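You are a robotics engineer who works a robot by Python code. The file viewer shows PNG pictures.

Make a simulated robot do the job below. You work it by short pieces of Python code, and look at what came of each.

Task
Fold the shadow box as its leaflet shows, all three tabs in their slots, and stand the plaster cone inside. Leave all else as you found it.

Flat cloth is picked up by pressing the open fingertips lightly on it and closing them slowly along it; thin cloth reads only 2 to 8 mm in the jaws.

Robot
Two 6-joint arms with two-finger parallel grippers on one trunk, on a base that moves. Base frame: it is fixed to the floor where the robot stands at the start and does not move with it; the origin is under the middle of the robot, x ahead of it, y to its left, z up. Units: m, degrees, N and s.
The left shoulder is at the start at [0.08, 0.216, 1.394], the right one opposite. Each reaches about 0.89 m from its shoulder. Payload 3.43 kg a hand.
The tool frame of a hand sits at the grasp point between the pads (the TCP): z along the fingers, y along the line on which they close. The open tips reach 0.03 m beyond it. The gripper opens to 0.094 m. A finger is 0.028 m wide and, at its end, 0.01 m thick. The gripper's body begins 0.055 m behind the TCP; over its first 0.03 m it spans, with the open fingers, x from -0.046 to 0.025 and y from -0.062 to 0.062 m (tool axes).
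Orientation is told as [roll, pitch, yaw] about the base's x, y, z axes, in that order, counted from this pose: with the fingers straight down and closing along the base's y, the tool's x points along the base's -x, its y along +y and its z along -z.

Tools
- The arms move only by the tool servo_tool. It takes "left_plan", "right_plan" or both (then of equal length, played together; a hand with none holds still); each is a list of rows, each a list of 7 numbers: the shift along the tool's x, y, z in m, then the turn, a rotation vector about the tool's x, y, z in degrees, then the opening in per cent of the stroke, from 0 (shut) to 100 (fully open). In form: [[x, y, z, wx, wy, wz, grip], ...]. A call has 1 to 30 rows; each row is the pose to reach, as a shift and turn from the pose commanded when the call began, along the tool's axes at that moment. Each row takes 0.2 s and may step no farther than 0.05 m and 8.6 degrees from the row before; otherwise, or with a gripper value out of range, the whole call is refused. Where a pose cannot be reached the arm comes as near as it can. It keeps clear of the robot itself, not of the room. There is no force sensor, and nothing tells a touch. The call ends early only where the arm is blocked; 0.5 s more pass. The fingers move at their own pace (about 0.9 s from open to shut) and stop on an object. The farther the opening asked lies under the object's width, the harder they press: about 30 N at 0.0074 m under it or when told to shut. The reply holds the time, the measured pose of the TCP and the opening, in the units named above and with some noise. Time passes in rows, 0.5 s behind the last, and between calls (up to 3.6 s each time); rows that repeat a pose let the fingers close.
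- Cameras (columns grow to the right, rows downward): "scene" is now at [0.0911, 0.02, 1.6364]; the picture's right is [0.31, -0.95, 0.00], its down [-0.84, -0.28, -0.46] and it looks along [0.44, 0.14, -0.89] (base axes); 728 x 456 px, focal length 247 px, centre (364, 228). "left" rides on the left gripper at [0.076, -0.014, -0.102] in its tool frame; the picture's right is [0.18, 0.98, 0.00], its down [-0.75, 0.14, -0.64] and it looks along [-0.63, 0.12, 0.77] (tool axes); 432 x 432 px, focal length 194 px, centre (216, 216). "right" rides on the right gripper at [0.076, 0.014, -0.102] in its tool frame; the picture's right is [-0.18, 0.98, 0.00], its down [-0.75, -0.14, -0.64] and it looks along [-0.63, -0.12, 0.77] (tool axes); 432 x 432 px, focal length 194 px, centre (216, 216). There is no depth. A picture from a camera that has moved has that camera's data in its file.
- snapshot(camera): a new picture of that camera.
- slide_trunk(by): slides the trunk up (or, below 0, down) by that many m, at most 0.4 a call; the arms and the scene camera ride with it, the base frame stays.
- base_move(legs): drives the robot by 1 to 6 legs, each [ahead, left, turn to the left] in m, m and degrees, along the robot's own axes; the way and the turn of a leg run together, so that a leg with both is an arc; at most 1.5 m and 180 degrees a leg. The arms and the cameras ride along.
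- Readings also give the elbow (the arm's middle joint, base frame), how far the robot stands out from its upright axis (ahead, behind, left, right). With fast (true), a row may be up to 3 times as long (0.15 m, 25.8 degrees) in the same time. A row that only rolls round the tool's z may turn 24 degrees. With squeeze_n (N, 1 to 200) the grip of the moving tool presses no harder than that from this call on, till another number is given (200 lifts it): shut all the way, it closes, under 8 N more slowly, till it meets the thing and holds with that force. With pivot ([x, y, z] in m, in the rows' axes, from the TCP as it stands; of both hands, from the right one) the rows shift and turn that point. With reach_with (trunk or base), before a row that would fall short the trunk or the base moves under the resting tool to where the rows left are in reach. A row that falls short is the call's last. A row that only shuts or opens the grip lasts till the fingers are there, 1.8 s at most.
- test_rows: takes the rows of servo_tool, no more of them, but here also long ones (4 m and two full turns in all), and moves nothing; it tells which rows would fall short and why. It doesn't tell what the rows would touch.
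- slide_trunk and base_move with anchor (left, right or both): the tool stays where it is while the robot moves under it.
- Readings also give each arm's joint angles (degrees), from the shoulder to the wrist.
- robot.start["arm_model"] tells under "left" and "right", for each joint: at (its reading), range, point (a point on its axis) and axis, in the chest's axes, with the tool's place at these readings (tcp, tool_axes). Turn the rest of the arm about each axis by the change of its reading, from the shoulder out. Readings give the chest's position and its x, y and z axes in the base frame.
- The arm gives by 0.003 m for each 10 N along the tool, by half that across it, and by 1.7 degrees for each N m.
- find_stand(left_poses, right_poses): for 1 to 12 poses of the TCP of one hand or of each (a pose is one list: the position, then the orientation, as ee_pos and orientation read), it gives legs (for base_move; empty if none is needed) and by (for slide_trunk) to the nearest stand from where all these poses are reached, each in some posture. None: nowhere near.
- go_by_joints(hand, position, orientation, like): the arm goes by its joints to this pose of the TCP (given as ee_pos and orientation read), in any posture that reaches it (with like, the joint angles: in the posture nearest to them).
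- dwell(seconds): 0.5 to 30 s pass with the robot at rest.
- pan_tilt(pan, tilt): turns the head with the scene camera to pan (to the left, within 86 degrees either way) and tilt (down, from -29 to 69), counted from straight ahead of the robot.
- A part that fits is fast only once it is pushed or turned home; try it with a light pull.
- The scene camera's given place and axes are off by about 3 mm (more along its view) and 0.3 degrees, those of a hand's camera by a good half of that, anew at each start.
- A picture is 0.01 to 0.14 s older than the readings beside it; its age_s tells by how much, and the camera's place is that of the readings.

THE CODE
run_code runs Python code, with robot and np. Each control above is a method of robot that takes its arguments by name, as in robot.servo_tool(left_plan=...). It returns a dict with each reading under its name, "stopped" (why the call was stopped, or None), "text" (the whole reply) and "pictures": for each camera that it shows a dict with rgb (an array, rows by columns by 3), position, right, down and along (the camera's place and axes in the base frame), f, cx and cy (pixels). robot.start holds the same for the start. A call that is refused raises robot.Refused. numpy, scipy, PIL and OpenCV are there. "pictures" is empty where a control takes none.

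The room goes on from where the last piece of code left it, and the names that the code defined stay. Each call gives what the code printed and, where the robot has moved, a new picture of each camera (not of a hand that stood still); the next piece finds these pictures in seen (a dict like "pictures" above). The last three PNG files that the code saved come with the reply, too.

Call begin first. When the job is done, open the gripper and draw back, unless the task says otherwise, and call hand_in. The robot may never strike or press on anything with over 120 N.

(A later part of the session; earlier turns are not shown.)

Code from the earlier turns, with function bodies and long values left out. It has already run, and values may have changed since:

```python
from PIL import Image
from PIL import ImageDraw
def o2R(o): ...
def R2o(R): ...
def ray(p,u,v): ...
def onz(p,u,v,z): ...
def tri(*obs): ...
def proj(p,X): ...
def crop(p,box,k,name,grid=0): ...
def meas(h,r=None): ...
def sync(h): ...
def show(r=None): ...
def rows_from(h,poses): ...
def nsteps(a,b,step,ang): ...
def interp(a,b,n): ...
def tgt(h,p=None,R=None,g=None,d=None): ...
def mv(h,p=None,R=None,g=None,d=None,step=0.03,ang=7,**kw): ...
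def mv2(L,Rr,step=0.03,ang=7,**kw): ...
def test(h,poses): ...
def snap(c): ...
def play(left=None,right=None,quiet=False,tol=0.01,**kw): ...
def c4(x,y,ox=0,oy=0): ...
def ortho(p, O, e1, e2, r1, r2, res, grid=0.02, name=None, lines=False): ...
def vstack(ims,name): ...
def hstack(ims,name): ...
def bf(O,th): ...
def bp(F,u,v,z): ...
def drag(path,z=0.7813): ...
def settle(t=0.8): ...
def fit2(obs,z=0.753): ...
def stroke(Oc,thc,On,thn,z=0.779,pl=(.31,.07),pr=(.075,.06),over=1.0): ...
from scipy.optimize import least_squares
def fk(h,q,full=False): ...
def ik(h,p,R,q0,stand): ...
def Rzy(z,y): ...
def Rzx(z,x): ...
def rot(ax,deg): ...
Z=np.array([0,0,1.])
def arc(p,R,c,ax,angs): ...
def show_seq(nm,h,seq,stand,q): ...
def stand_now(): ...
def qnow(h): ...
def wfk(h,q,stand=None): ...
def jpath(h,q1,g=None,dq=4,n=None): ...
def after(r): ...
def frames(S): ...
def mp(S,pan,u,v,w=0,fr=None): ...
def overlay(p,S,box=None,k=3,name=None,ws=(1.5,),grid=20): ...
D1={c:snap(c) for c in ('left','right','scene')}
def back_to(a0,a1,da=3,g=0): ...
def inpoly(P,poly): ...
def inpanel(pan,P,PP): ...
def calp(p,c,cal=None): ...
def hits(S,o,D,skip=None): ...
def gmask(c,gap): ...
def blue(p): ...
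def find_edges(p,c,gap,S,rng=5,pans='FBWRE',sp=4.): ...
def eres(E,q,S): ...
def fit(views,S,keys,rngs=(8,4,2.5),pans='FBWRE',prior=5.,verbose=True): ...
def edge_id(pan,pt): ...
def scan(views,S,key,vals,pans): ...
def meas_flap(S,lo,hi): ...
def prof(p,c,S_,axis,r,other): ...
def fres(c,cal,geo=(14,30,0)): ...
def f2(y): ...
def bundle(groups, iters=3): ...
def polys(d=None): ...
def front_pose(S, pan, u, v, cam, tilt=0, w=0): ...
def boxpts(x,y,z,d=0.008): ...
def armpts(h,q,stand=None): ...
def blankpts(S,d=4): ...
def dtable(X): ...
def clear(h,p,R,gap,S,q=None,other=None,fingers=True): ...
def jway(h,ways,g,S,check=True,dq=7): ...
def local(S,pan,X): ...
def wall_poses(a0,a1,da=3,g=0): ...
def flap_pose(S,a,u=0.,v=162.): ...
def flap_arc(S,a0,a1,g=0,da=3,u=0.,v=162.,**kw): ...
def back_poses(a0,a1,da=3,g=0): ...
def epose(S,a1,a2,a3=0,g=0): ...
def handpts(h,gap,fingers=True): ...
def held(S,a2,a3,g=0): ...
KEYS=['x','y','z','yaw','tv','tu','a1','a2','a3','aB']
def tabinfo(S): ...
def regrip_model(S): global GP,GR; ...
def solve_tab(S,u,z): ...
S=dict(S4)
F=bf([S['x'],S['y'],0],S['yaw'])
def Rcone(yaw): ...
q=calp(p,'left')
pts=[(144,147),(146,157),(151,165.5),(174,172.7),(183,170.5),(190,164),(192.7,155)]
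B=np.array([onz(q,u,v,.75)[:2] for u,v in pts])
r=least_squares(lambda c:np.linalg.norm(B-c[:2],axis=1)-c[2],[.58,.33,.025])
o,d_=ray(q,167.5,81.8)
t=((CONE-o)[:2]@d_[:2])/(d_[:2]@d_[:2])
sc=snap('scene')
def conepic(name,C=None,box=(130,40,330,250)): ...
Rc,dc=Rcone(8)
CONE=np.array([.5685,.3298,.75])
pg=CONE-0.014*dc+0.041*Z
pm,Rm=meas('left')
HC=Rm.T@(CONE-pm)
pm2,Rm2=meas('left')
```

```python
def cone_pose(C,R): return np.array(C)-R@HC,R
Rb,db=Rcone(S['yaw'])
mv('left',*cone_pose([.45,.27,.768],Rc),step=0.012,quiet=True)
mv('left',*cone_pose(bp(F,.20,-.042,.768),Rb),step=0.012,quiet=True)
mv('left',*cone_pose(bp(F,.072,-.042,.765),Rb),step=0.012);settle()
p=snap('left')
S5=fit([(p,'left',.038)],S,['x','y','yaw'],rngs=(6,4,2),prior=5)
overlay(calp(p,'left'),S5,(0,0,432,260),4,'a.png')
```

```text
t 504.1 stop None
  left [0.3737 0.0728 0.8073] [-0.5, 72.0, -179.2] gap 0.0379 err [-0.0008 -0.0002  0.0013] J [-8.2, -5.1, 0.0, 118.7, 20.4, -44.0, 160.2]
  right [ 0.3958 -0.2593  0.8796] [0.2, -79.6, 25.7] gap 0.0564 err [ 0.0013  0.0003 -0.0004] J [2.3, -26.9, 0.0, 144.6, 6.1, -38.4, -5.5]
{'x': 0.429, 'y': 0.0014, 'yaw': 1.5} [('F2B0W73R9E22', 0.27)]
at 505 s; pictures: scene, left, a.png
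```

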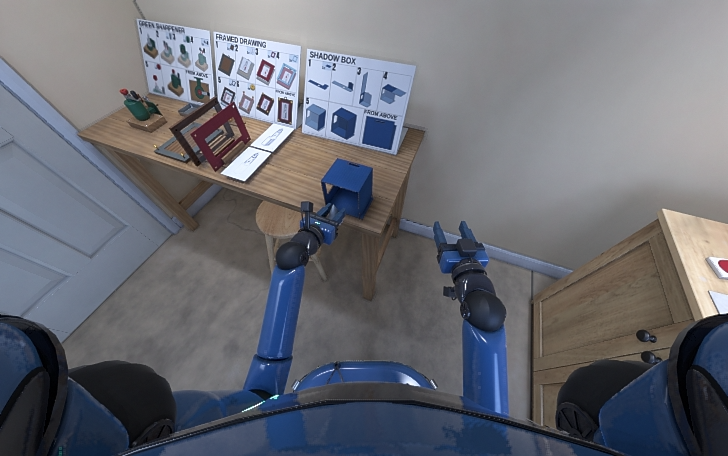

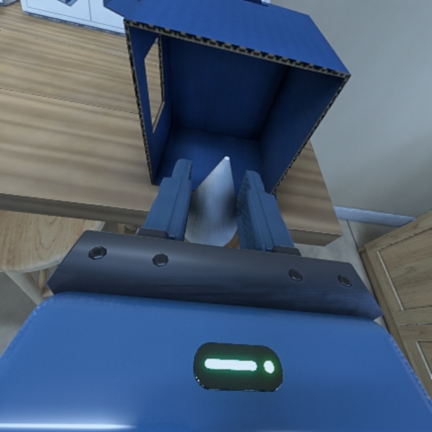

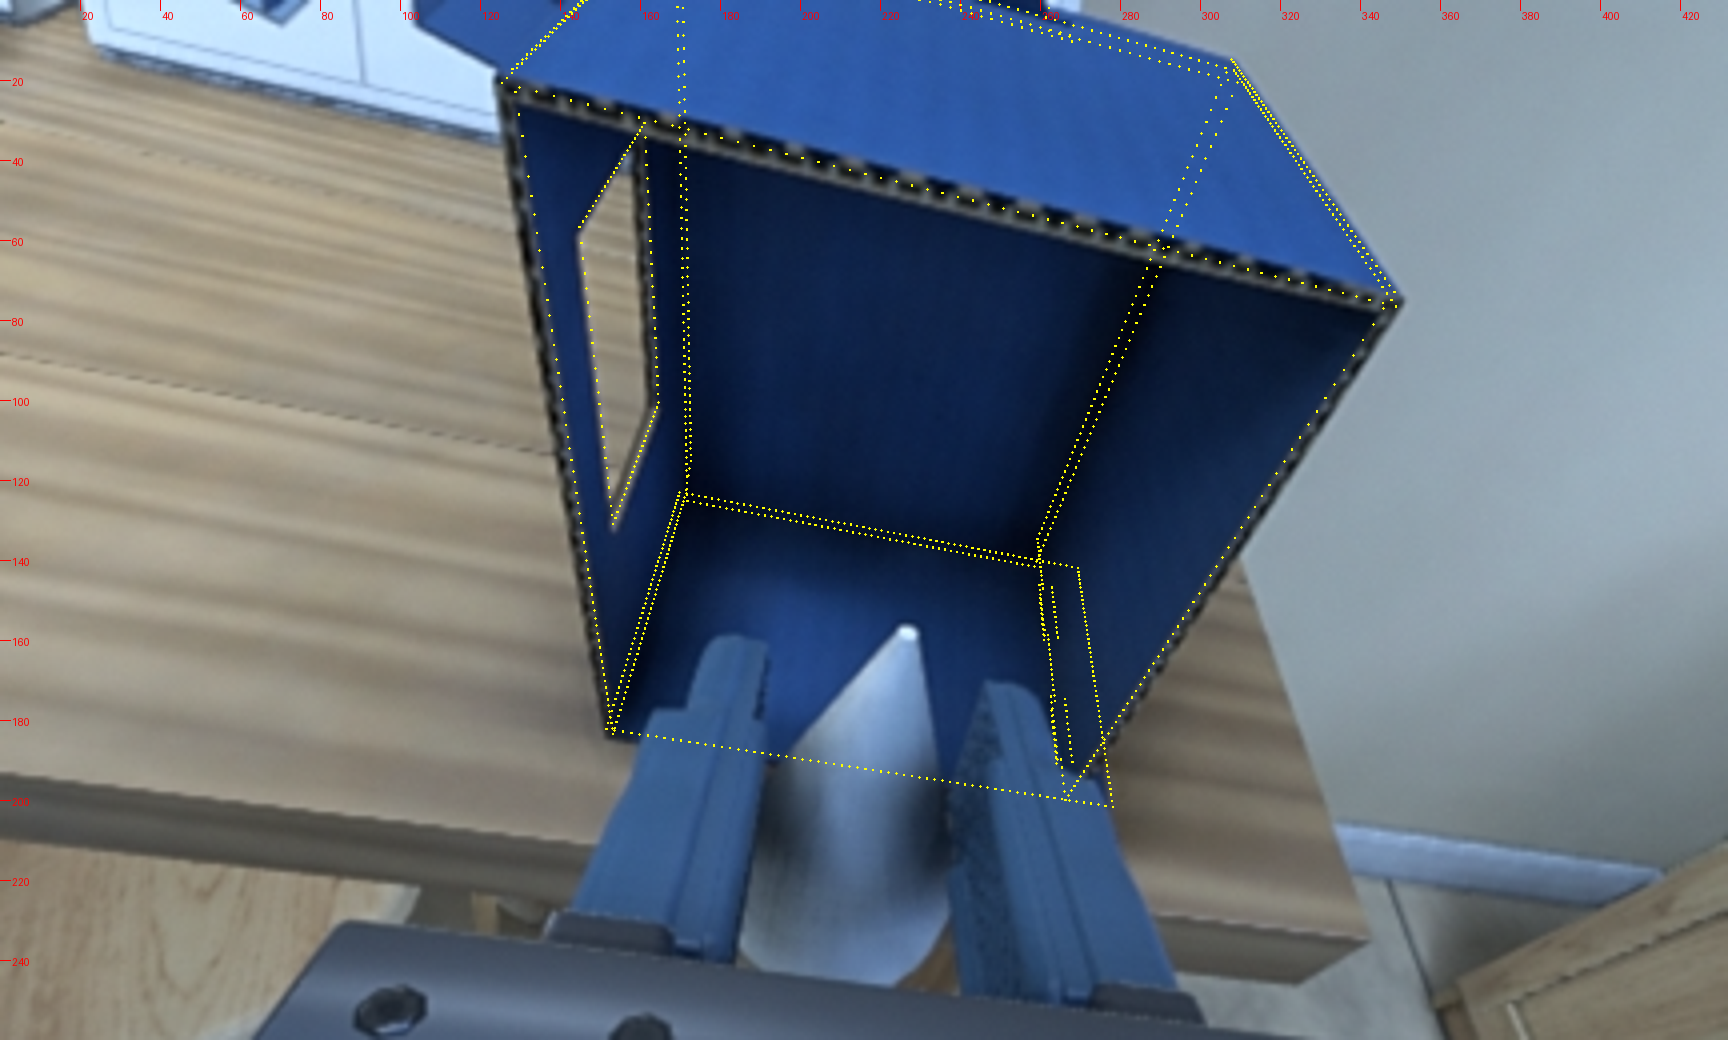

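```python
S.update(x=.430,y=.0014,yaw=1.4);F=bf([S['x'],S['y'],0],S['yaw'])
mv('left',*cone_pose(bp(F,.072,.01,.761),Rb),step=0.008,quiet=True)
mv('left',*cone_pose(bp(F,.072,.049,.760),Rb),step=0.006,quiet=True)
mv('left',*cone_pose(bp(F,.072,.049,.7527),Rb),step=0.0015);show(settle(0.8))
pm,Rm=meas('left');print('cone base in box',local(S,'F',pm+Rm@HC))
```

```text
t 509.6 stop None
  left [0.4665 0.0748 0.795 ] [-0.4, 72.2, -179.0] gap 0.0379 err [0.0013 0.0002 0.0013] J [-11.7, 8.2, 0.0, 101.1, 17.3, -38.7, 162.7]
  right [ 0.3957 -0.2593  0.8797] [0.2, -79.6, 25.7] gap 0.0564 err [ 0.0012  0.0003 -0.0003] J [2.3, -26.9, 0.0, 144.6, 6.1, -38.4, -5.5]
t 510.4 stop None
  left [0.4665 0.0749 0.795 ] [-0.4, 72.2, -179.0] gap 0.0379 err [0.0013 0.0003 0.0013] J [-11.7, 8.2, 0.0, 101.0, 17.4, -38.7, 162.7]
  right [ 0.3955 -0.2594  0.8797] [0.2, -79.6, 25.7] gap 0.0564 err [ 0.001   0.0002 -0.0003] J [2.3, -26.9, 0.0, 144.6, 6.1, -38.4, -5.5]
cone base in box [72.3957 50.4145  2.1656]
at 510 s; pictures: scene, left
```

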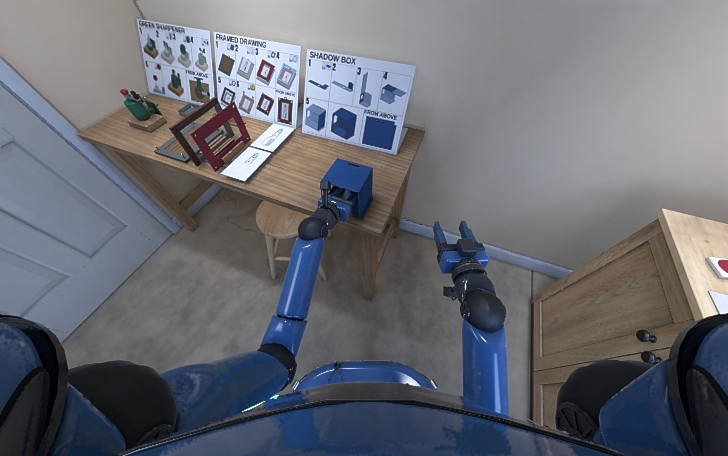

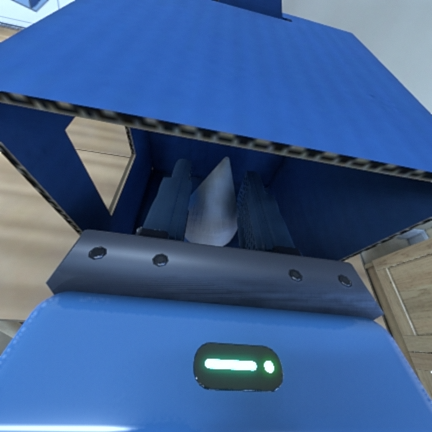

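```python
mv('left',d=-0.0005*Z,quiet=True)
mv('left',g=47,quiet=True);settle(0.6);mv('left',g=57,quiet=True)
mv('left',d=-0.06*F[2]+0.003*Z,step=0.008,quiet=True)
mv('left',d=-0.05*F[2]+0.003*Z,step=0.015,quiet=True)
mv('left',bp(F,.072,-.075,.80),Rzx(F[2]+0.05*Z,Z),step=0.015);settle(2)
p=snap('left')
S5=fit([(p,'left',.054)],S,['x','y','yaw','a1','a2','a3'],rngs=(4,3,2),prior=2);print(tabinfo(S5))
crop(p,(100,0,360,240),5,'a.png')
```

```text
t 517.1 stop None
  left [0.3552 0.0721 0.7994] [178.2, 87.0, -0.3] gap 0.0537 err [ 0.0019  0.0006 -0.0006] J [-6.7, -11.8, 0.0, 110.3, 71.9, -17.1, 109.8]
  right [ 0.3957 -0.2593  0.8797] [0.2, -79.6, 25.7] gap 0.0564 err [ 0.0012  0.0003 -0.0003] J [2.3, -26.9, 0.0, 144.6, 6.1, -38.4, -5.5]
{'x': 0.4251, 'y': -0.0008, 'yaw': 1.49, 'a1': 89.13, 'a2': 92.16, 'a3': 90.22} [('F17B7W58R14E18', 0.36)]
[array([17.2, 25. , -3.8]), array([17.2, 75. , -3.8])]
at 519 s; pictures: scene, left, a.png
```

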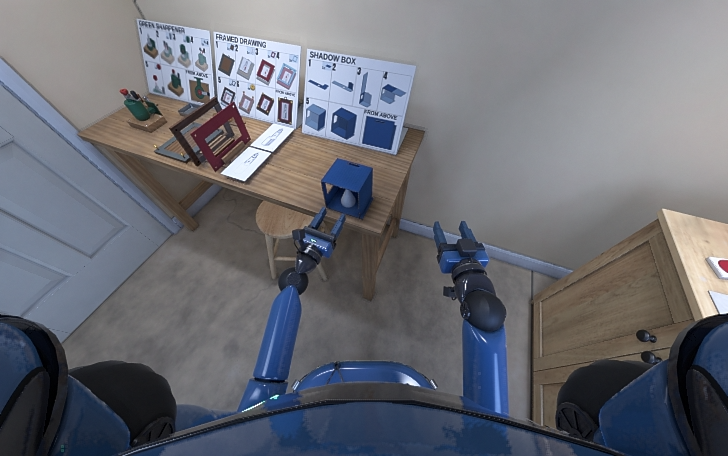

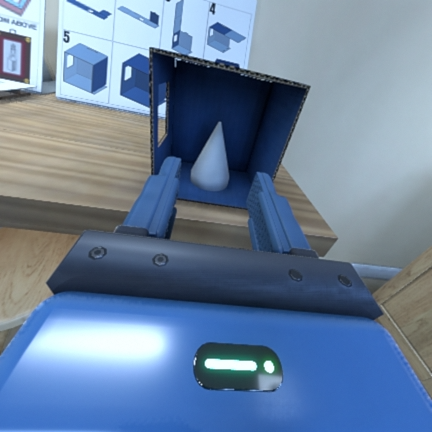

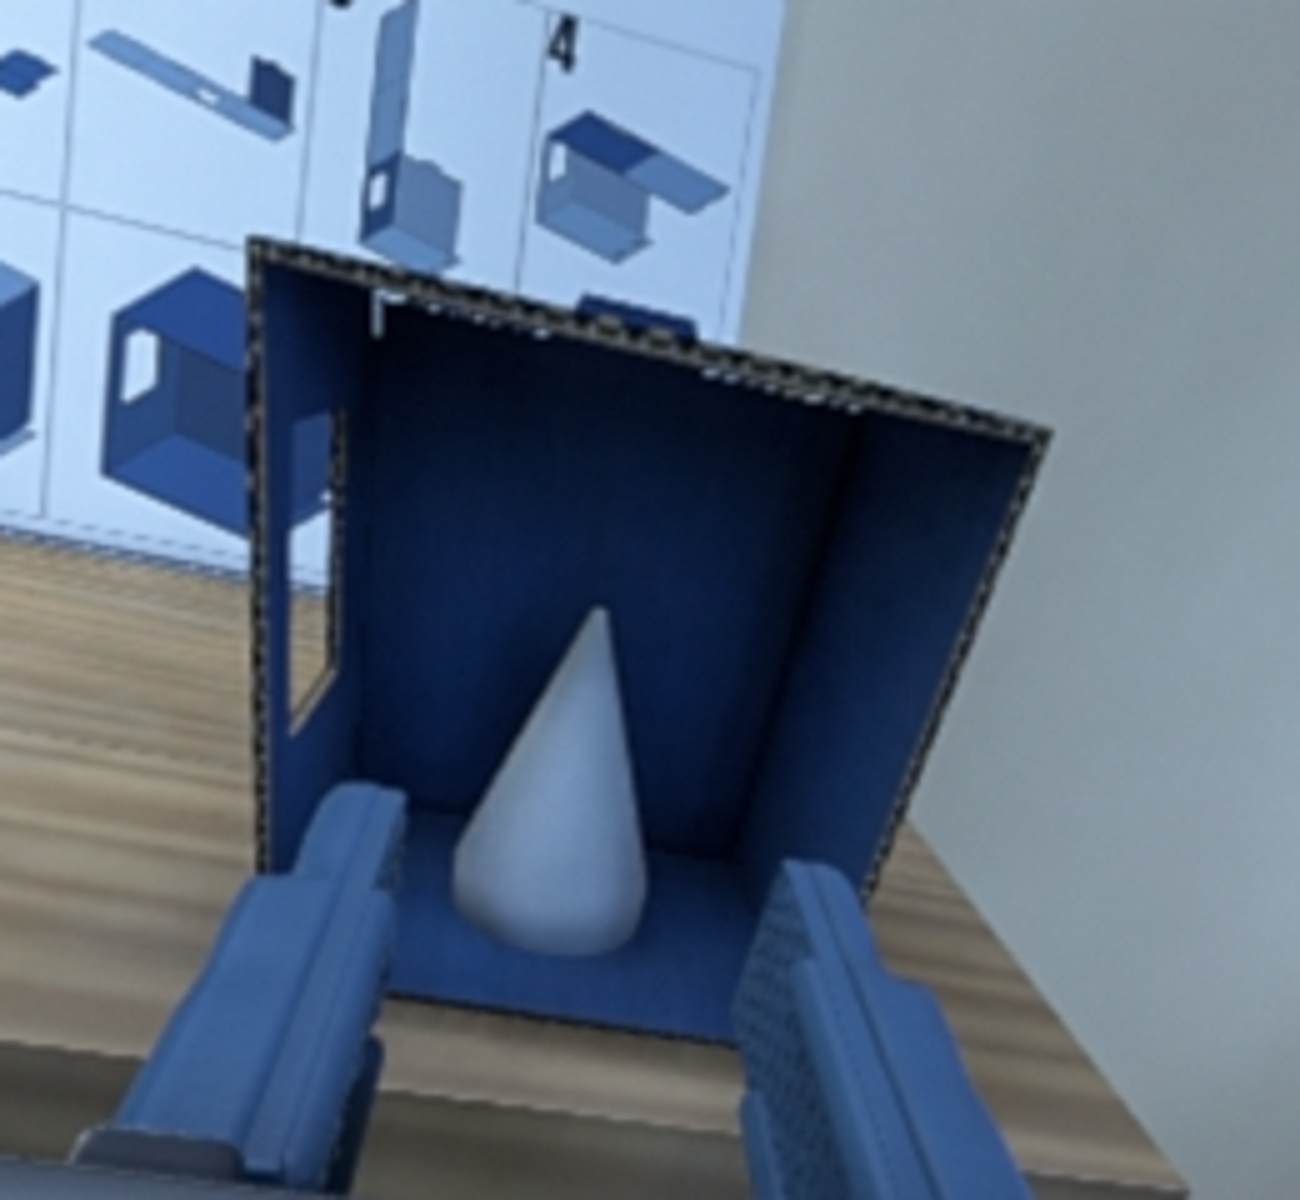

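```python
mv('left',bp(F,.26,-.11,.88),Rcone(8)[0],g=100,step=0.02,quiet=True)
Rv=Rzx(F[2]+0.12*F[1],-Z);pv=bp(F,.0,-.06,.858);print(clear('right',pv,Rv,.094,S))
mv('right',bp(F,-.08,-.075,.87),Rzx(F[2]+0.25*F[1],-Z),step=0.02,quiet=True)
mv('right',pv,Rv,g=100,step=0.02);settle(30)
p=snap('right')
S5=fit([(p,'right',.094)],S,KEYS[:-1],rngs=(4,3,2),prior=1.0);print(tabinfo(S5))
uv=proj(calp(p,'right'),mp(S,'F',12,20));u_,v_=map(int,uv);print(uv)
crop(p,(u_-45,max(0,v_-25),u_+55,max(0,v_-25)+60),12,'a.png',10);overlay(calp(p,'right'),S5,(130,0,400,200),5,'b.png')
```

```text
{'table': 94, 'blank': 36, 'hand': 130}
t 525.6 stop None
  left [0.3134 0.259  0.8811] [0.6, 72.4, -171.8] gap 0.0938 err [-0.0003  0.0004  0.0011] J [21.9, 5.0, 0.0, 121.3, 41.1, -65.0, 146.4]
  right [0.3697 0.0008 0.8584] [117.4, -89.8, -109.2] gap 0.094 err [-0.0003  0.0009  0.0004] J [-49.8, 7.4, 0.0, 102.1, -81.5, -67.3, 68.9]
{'x': 0.4314, 'y': 0.0022, 'z': 0.7527, 'yaw': 1.55, 'tv': -0.2, 'tu': 0.25, 'a1': 89.45, 'a2': 90.47, 'a3': 89.47} [('F23B0W60R22E32', 0.12)]
[array([12.1, 25. , -0.9]), array([12.1, 75. , -0.9])]
[187.3864   0.0266]
at 556 s; pictures: scene, right, left, a.png, b.png
```

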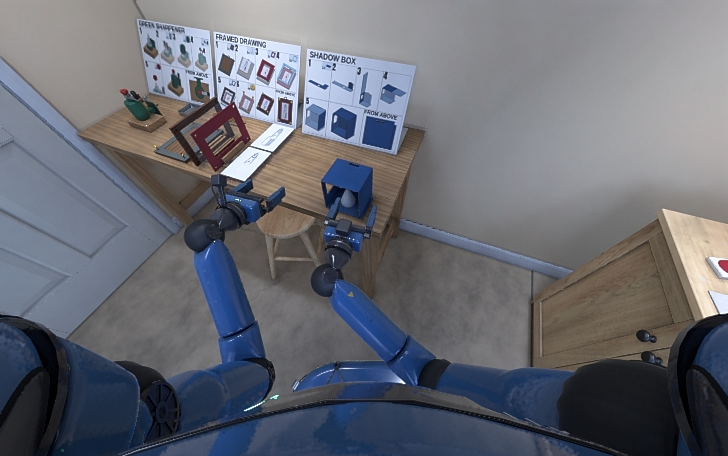

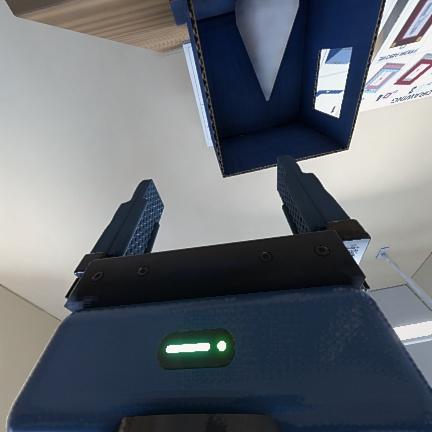

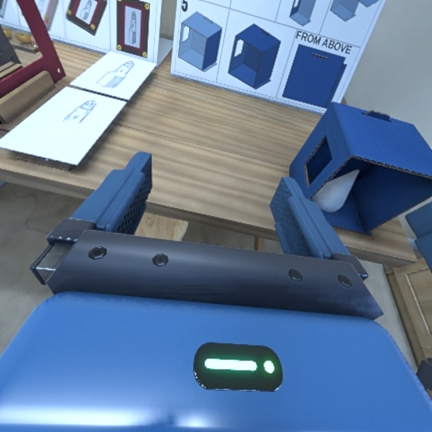

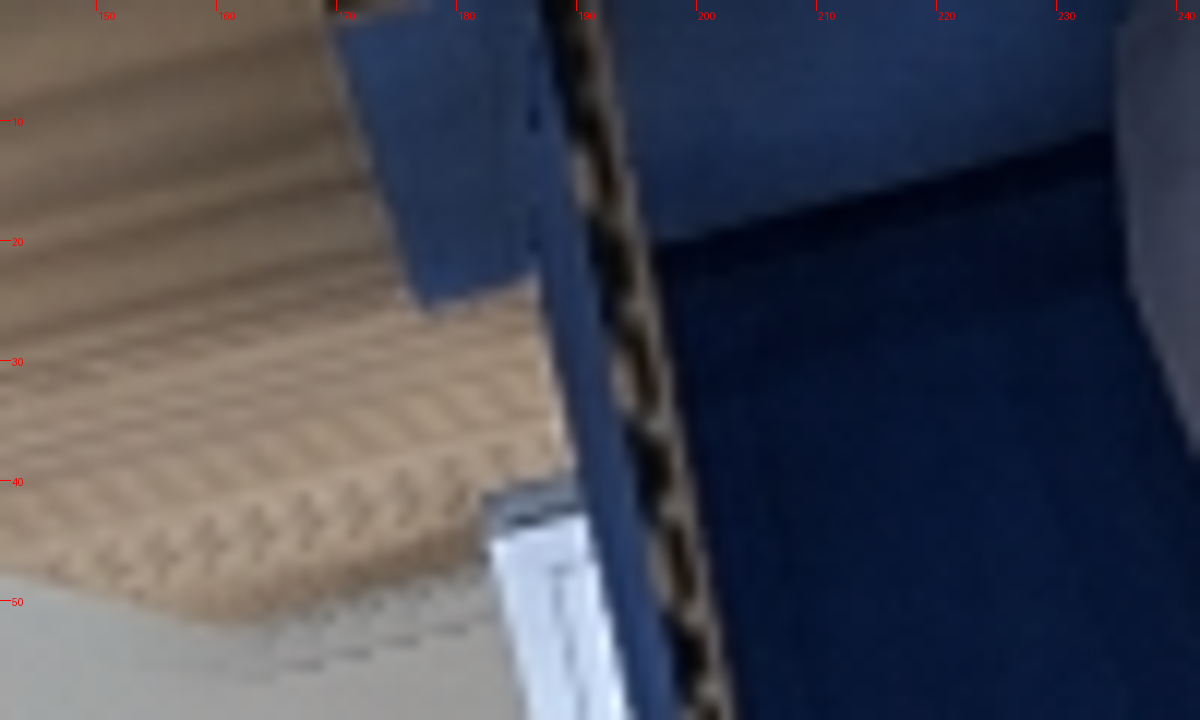

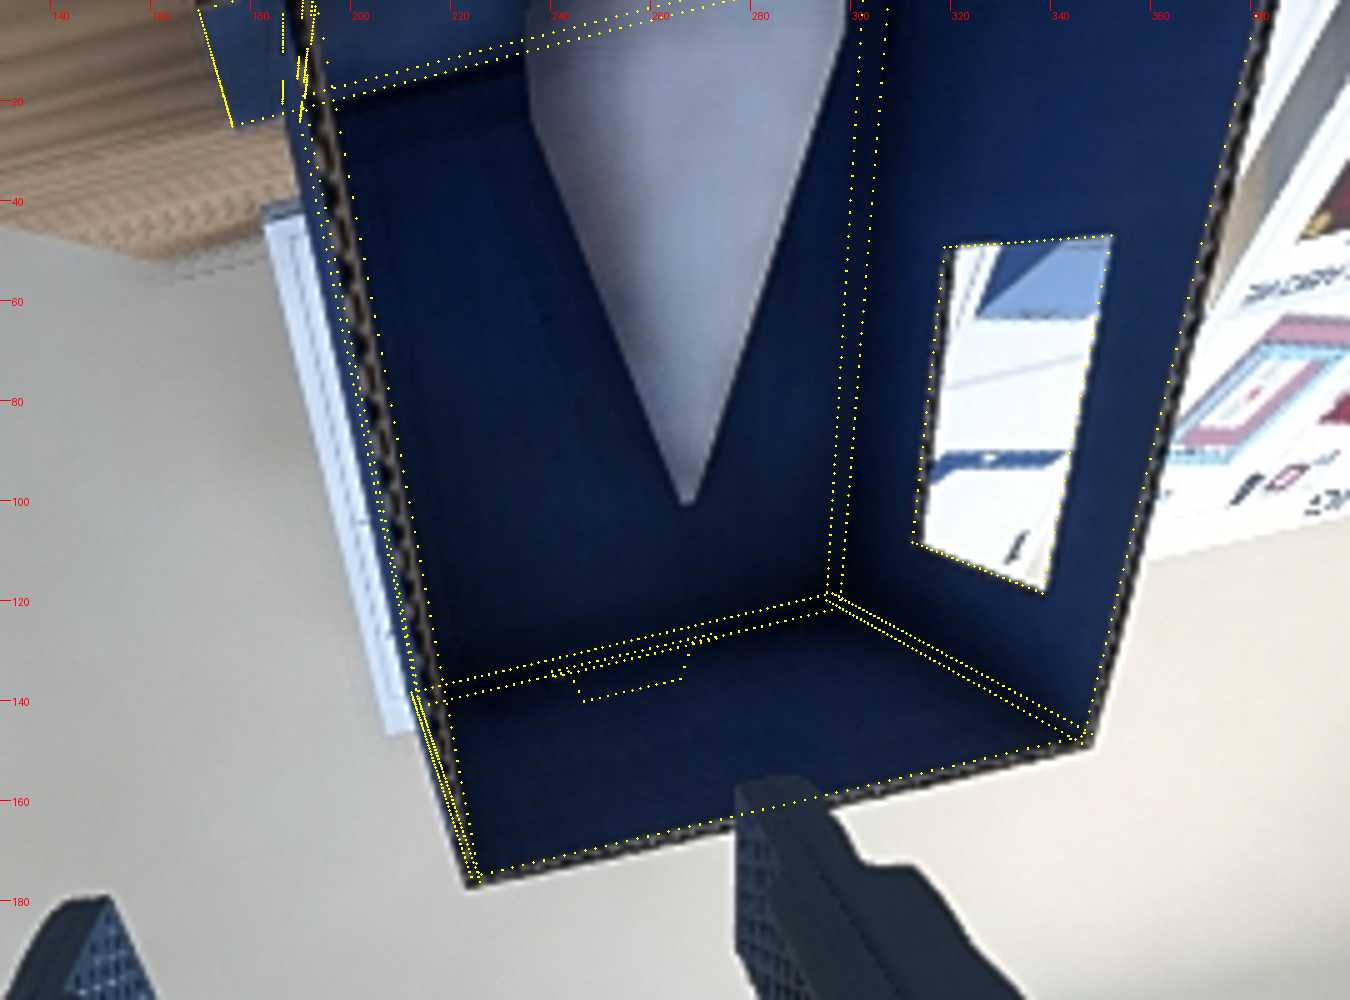

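```python
mv('right',d=-0.022*Z-0.012*F[1],step=0.008,quiet=True);settle(1)
p=snap('right');uv=proj(calp(p,'right'),mp(S5,'F',12,20));u_,v_=map(int,uv)
crop(p,(u_-40,max(0,v_-25),u_+50,max(0,v_-25)+55),12,'a.png',10)
mv('right',bp(F,-.10,-.08,.88),Rzx(F[2]+0.3*F[1],-Z),step=0.02,quiet=True)
mv('right',bp(F,-.24,-.05,.90),Rzx(F[2]+0.45*F[1]-0.2*Z,-Z),step=0.02,quiet=True)
mv('left',d=(-0.04,0.04,0.05),step=0.02);settle(3)
sc=snap('scene')
vstack([Image.fromarray(z['rgb']).crop((70,10,440,260)).resize((1110,750),Image.LANCZOS) for z in (D1['scene'],sc)],'b.png')
```

```text
PROBLEM None
clock: 561.5
left_ee_pos: [0.3134, 0.2587, 0.8813]
left_orientation: [0.5, 72.5, -171.9]
left_finger_gap: 0.0938
left_joint angles: [21.9, 5.0, 0.0, 121.3, 41.1, -65.0, 146.4]
left_elbow: [-0.0699, 0.0317, 0.7842]
right_ee_pos: [0.3851, -0.2312, 0.8988]
right_orientation: [-1.0, -80.3, 26.2]
right_finger_gap: 0.094
right_joint angles: [-8.5, -24.7, 0.0, 146.6, -11.1, -42.2, 9.4]
right_elbow: [-0.0408, -0.4737, 0.7975]
right hand out of reach, approached as far as the arm can: row 8 (row 8: joint 3 at its end (1 is at the shoulder); short by 0.008 m and 1.0 degrees)
right joints allow a turn about the tool's z of: [160.0, -180.0]
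trunk travel left (down, up): [-0.472, 0.368]
robot x, y, heading: [-0.1026, -0.2459, 24.3]
stands out: [0.636, 0.398, 0.405, 0.35]
chest position: [-0.103, -0.2466, 1.1421]
chest axes: [[0.9113, 0.4118, -0.0002], [-0.4118, 0.9113, 0.0], [0.0002, 0.0001, 1.0]]
head pan, tilt: [0.1, 55.1]
t 561.5 stop None
  left [0.3134 0.2587 0.8813] [0.5, 72.5, -171.9] gap 0.0938 err [-0.0003  0.0001  0.0013] J [21.9, 5.0, 0.0, 121.3, 41.1, -65.0, 146.4]
  right [ 0.3851 -0.2312  0.8988] [-1.0, -80.3, 26.2] gap 0.094 err [-0.0008  0.0085 -0.0012] J [-8.5, -24.7, 0.0, 146.6, -11.1, -42.2, 9.4]
Traceback (most recent call last):
  File "code83", line 5, in <module>
    mv('right',bp(F,-.24,-.05,.90),Rzx(F[2]+0.45*F[1]-0.2*Z,-Z),step=0.02,quiet=True)
    ~~^^^^^^^^^^^^^^^^^^^^^^^^^^^^^^^^^^^^^^^^^^^^^^^^^^^^^^^^^^^^^^^^^^^^^^^^^^^^^^^
  File "code3", line 48, in mv
    return play(**{h:interp(CMD[h],b,nsteps(CMD[h],b,step,ang))},**kw)
  File "code5", line 18, in play
    raise RuntimeError('move fell short')
RuntimeError: move fell short
at 562 s; pictures: scene, right, a.png
```

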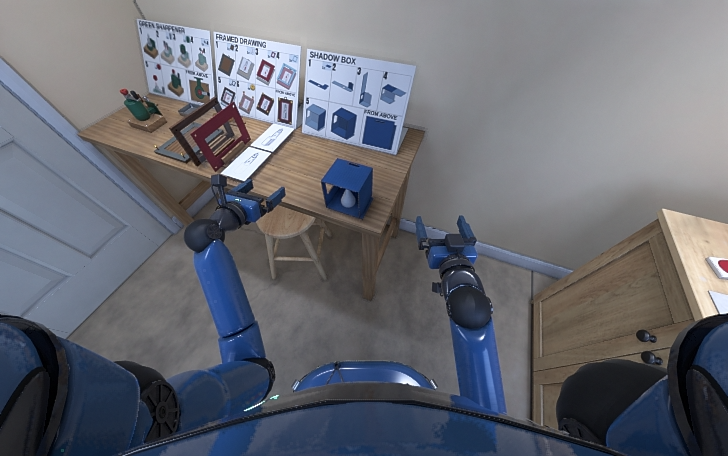

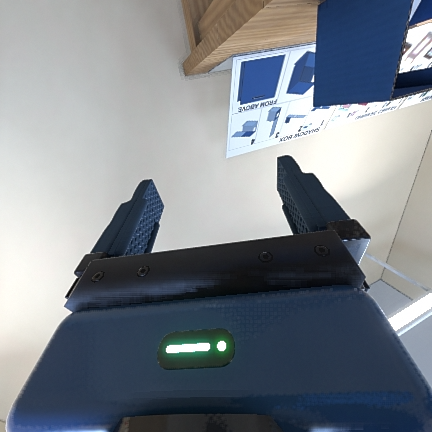

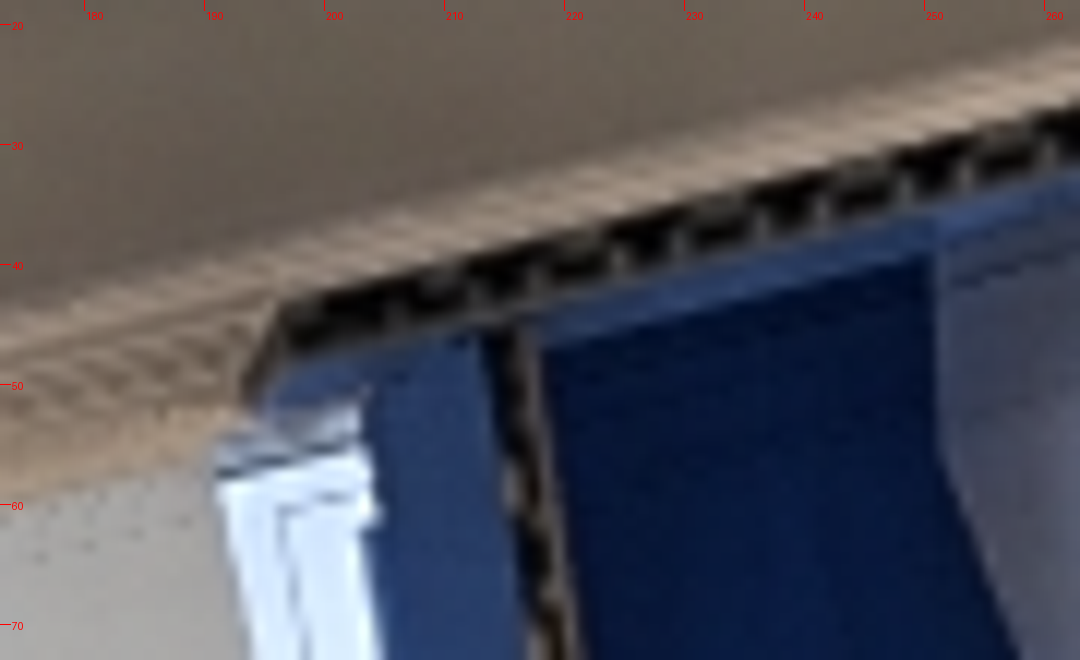

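```python
mv('left',d=(-0.02,0.0,0.03),step=0.02,quiet=True);settle(3)
sc=snap('scene')
vstack([Image.fromarray(z['rgb']).crop((70,10,440,260)).resize((1110,750),Image.LANCZOS) for z in (D1['scene'],sc)],'b.png')
```

```text
at 565 s; pictures: scene, left, b.png
```

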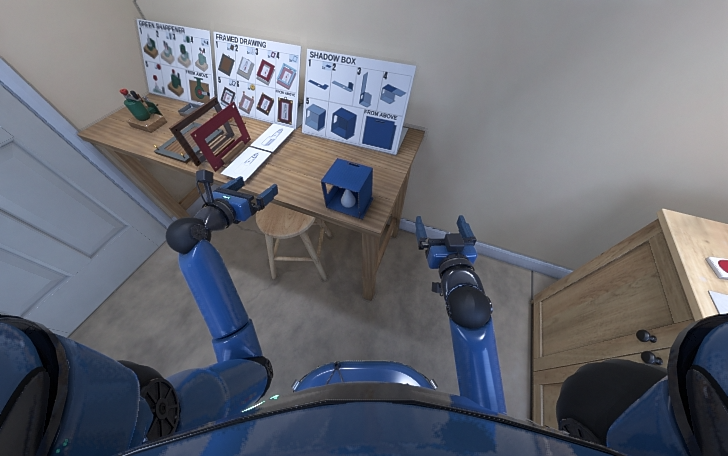

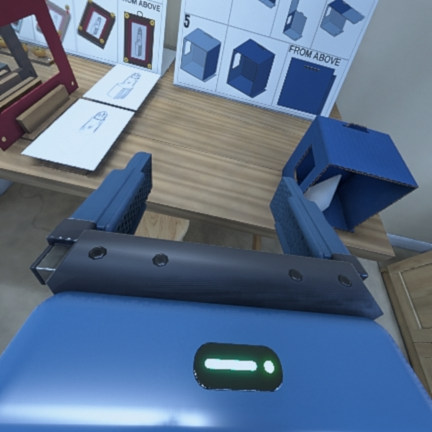

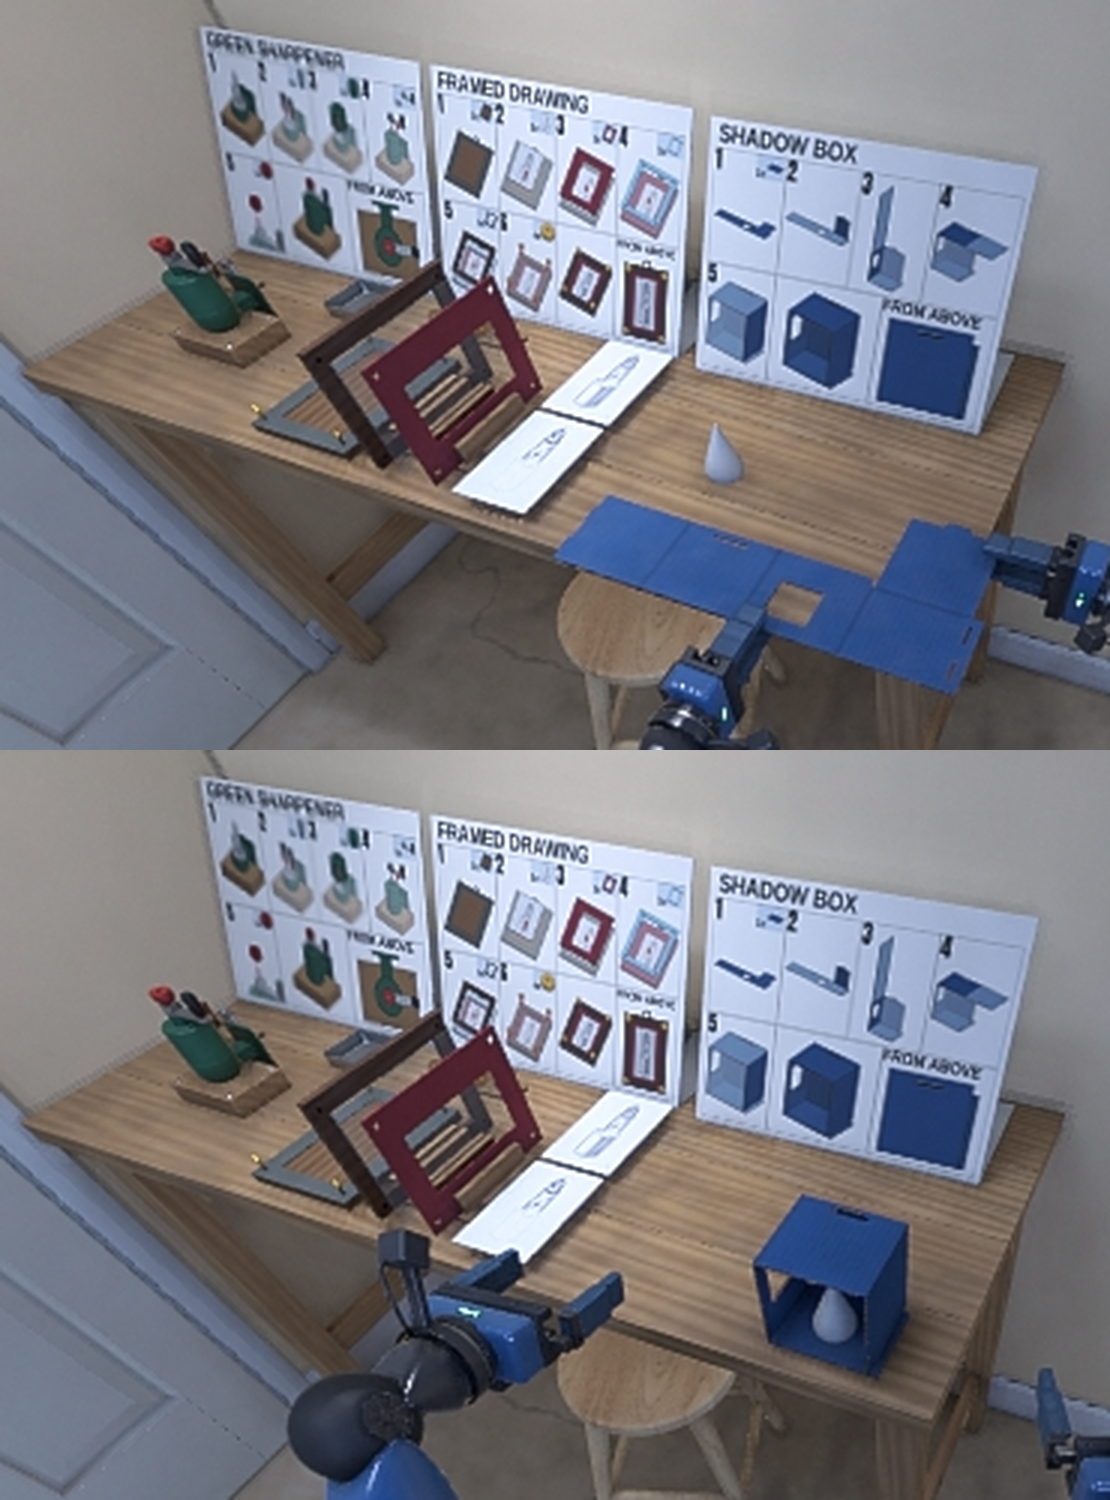

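Request:
hand_in()

```text
Handed in.
```

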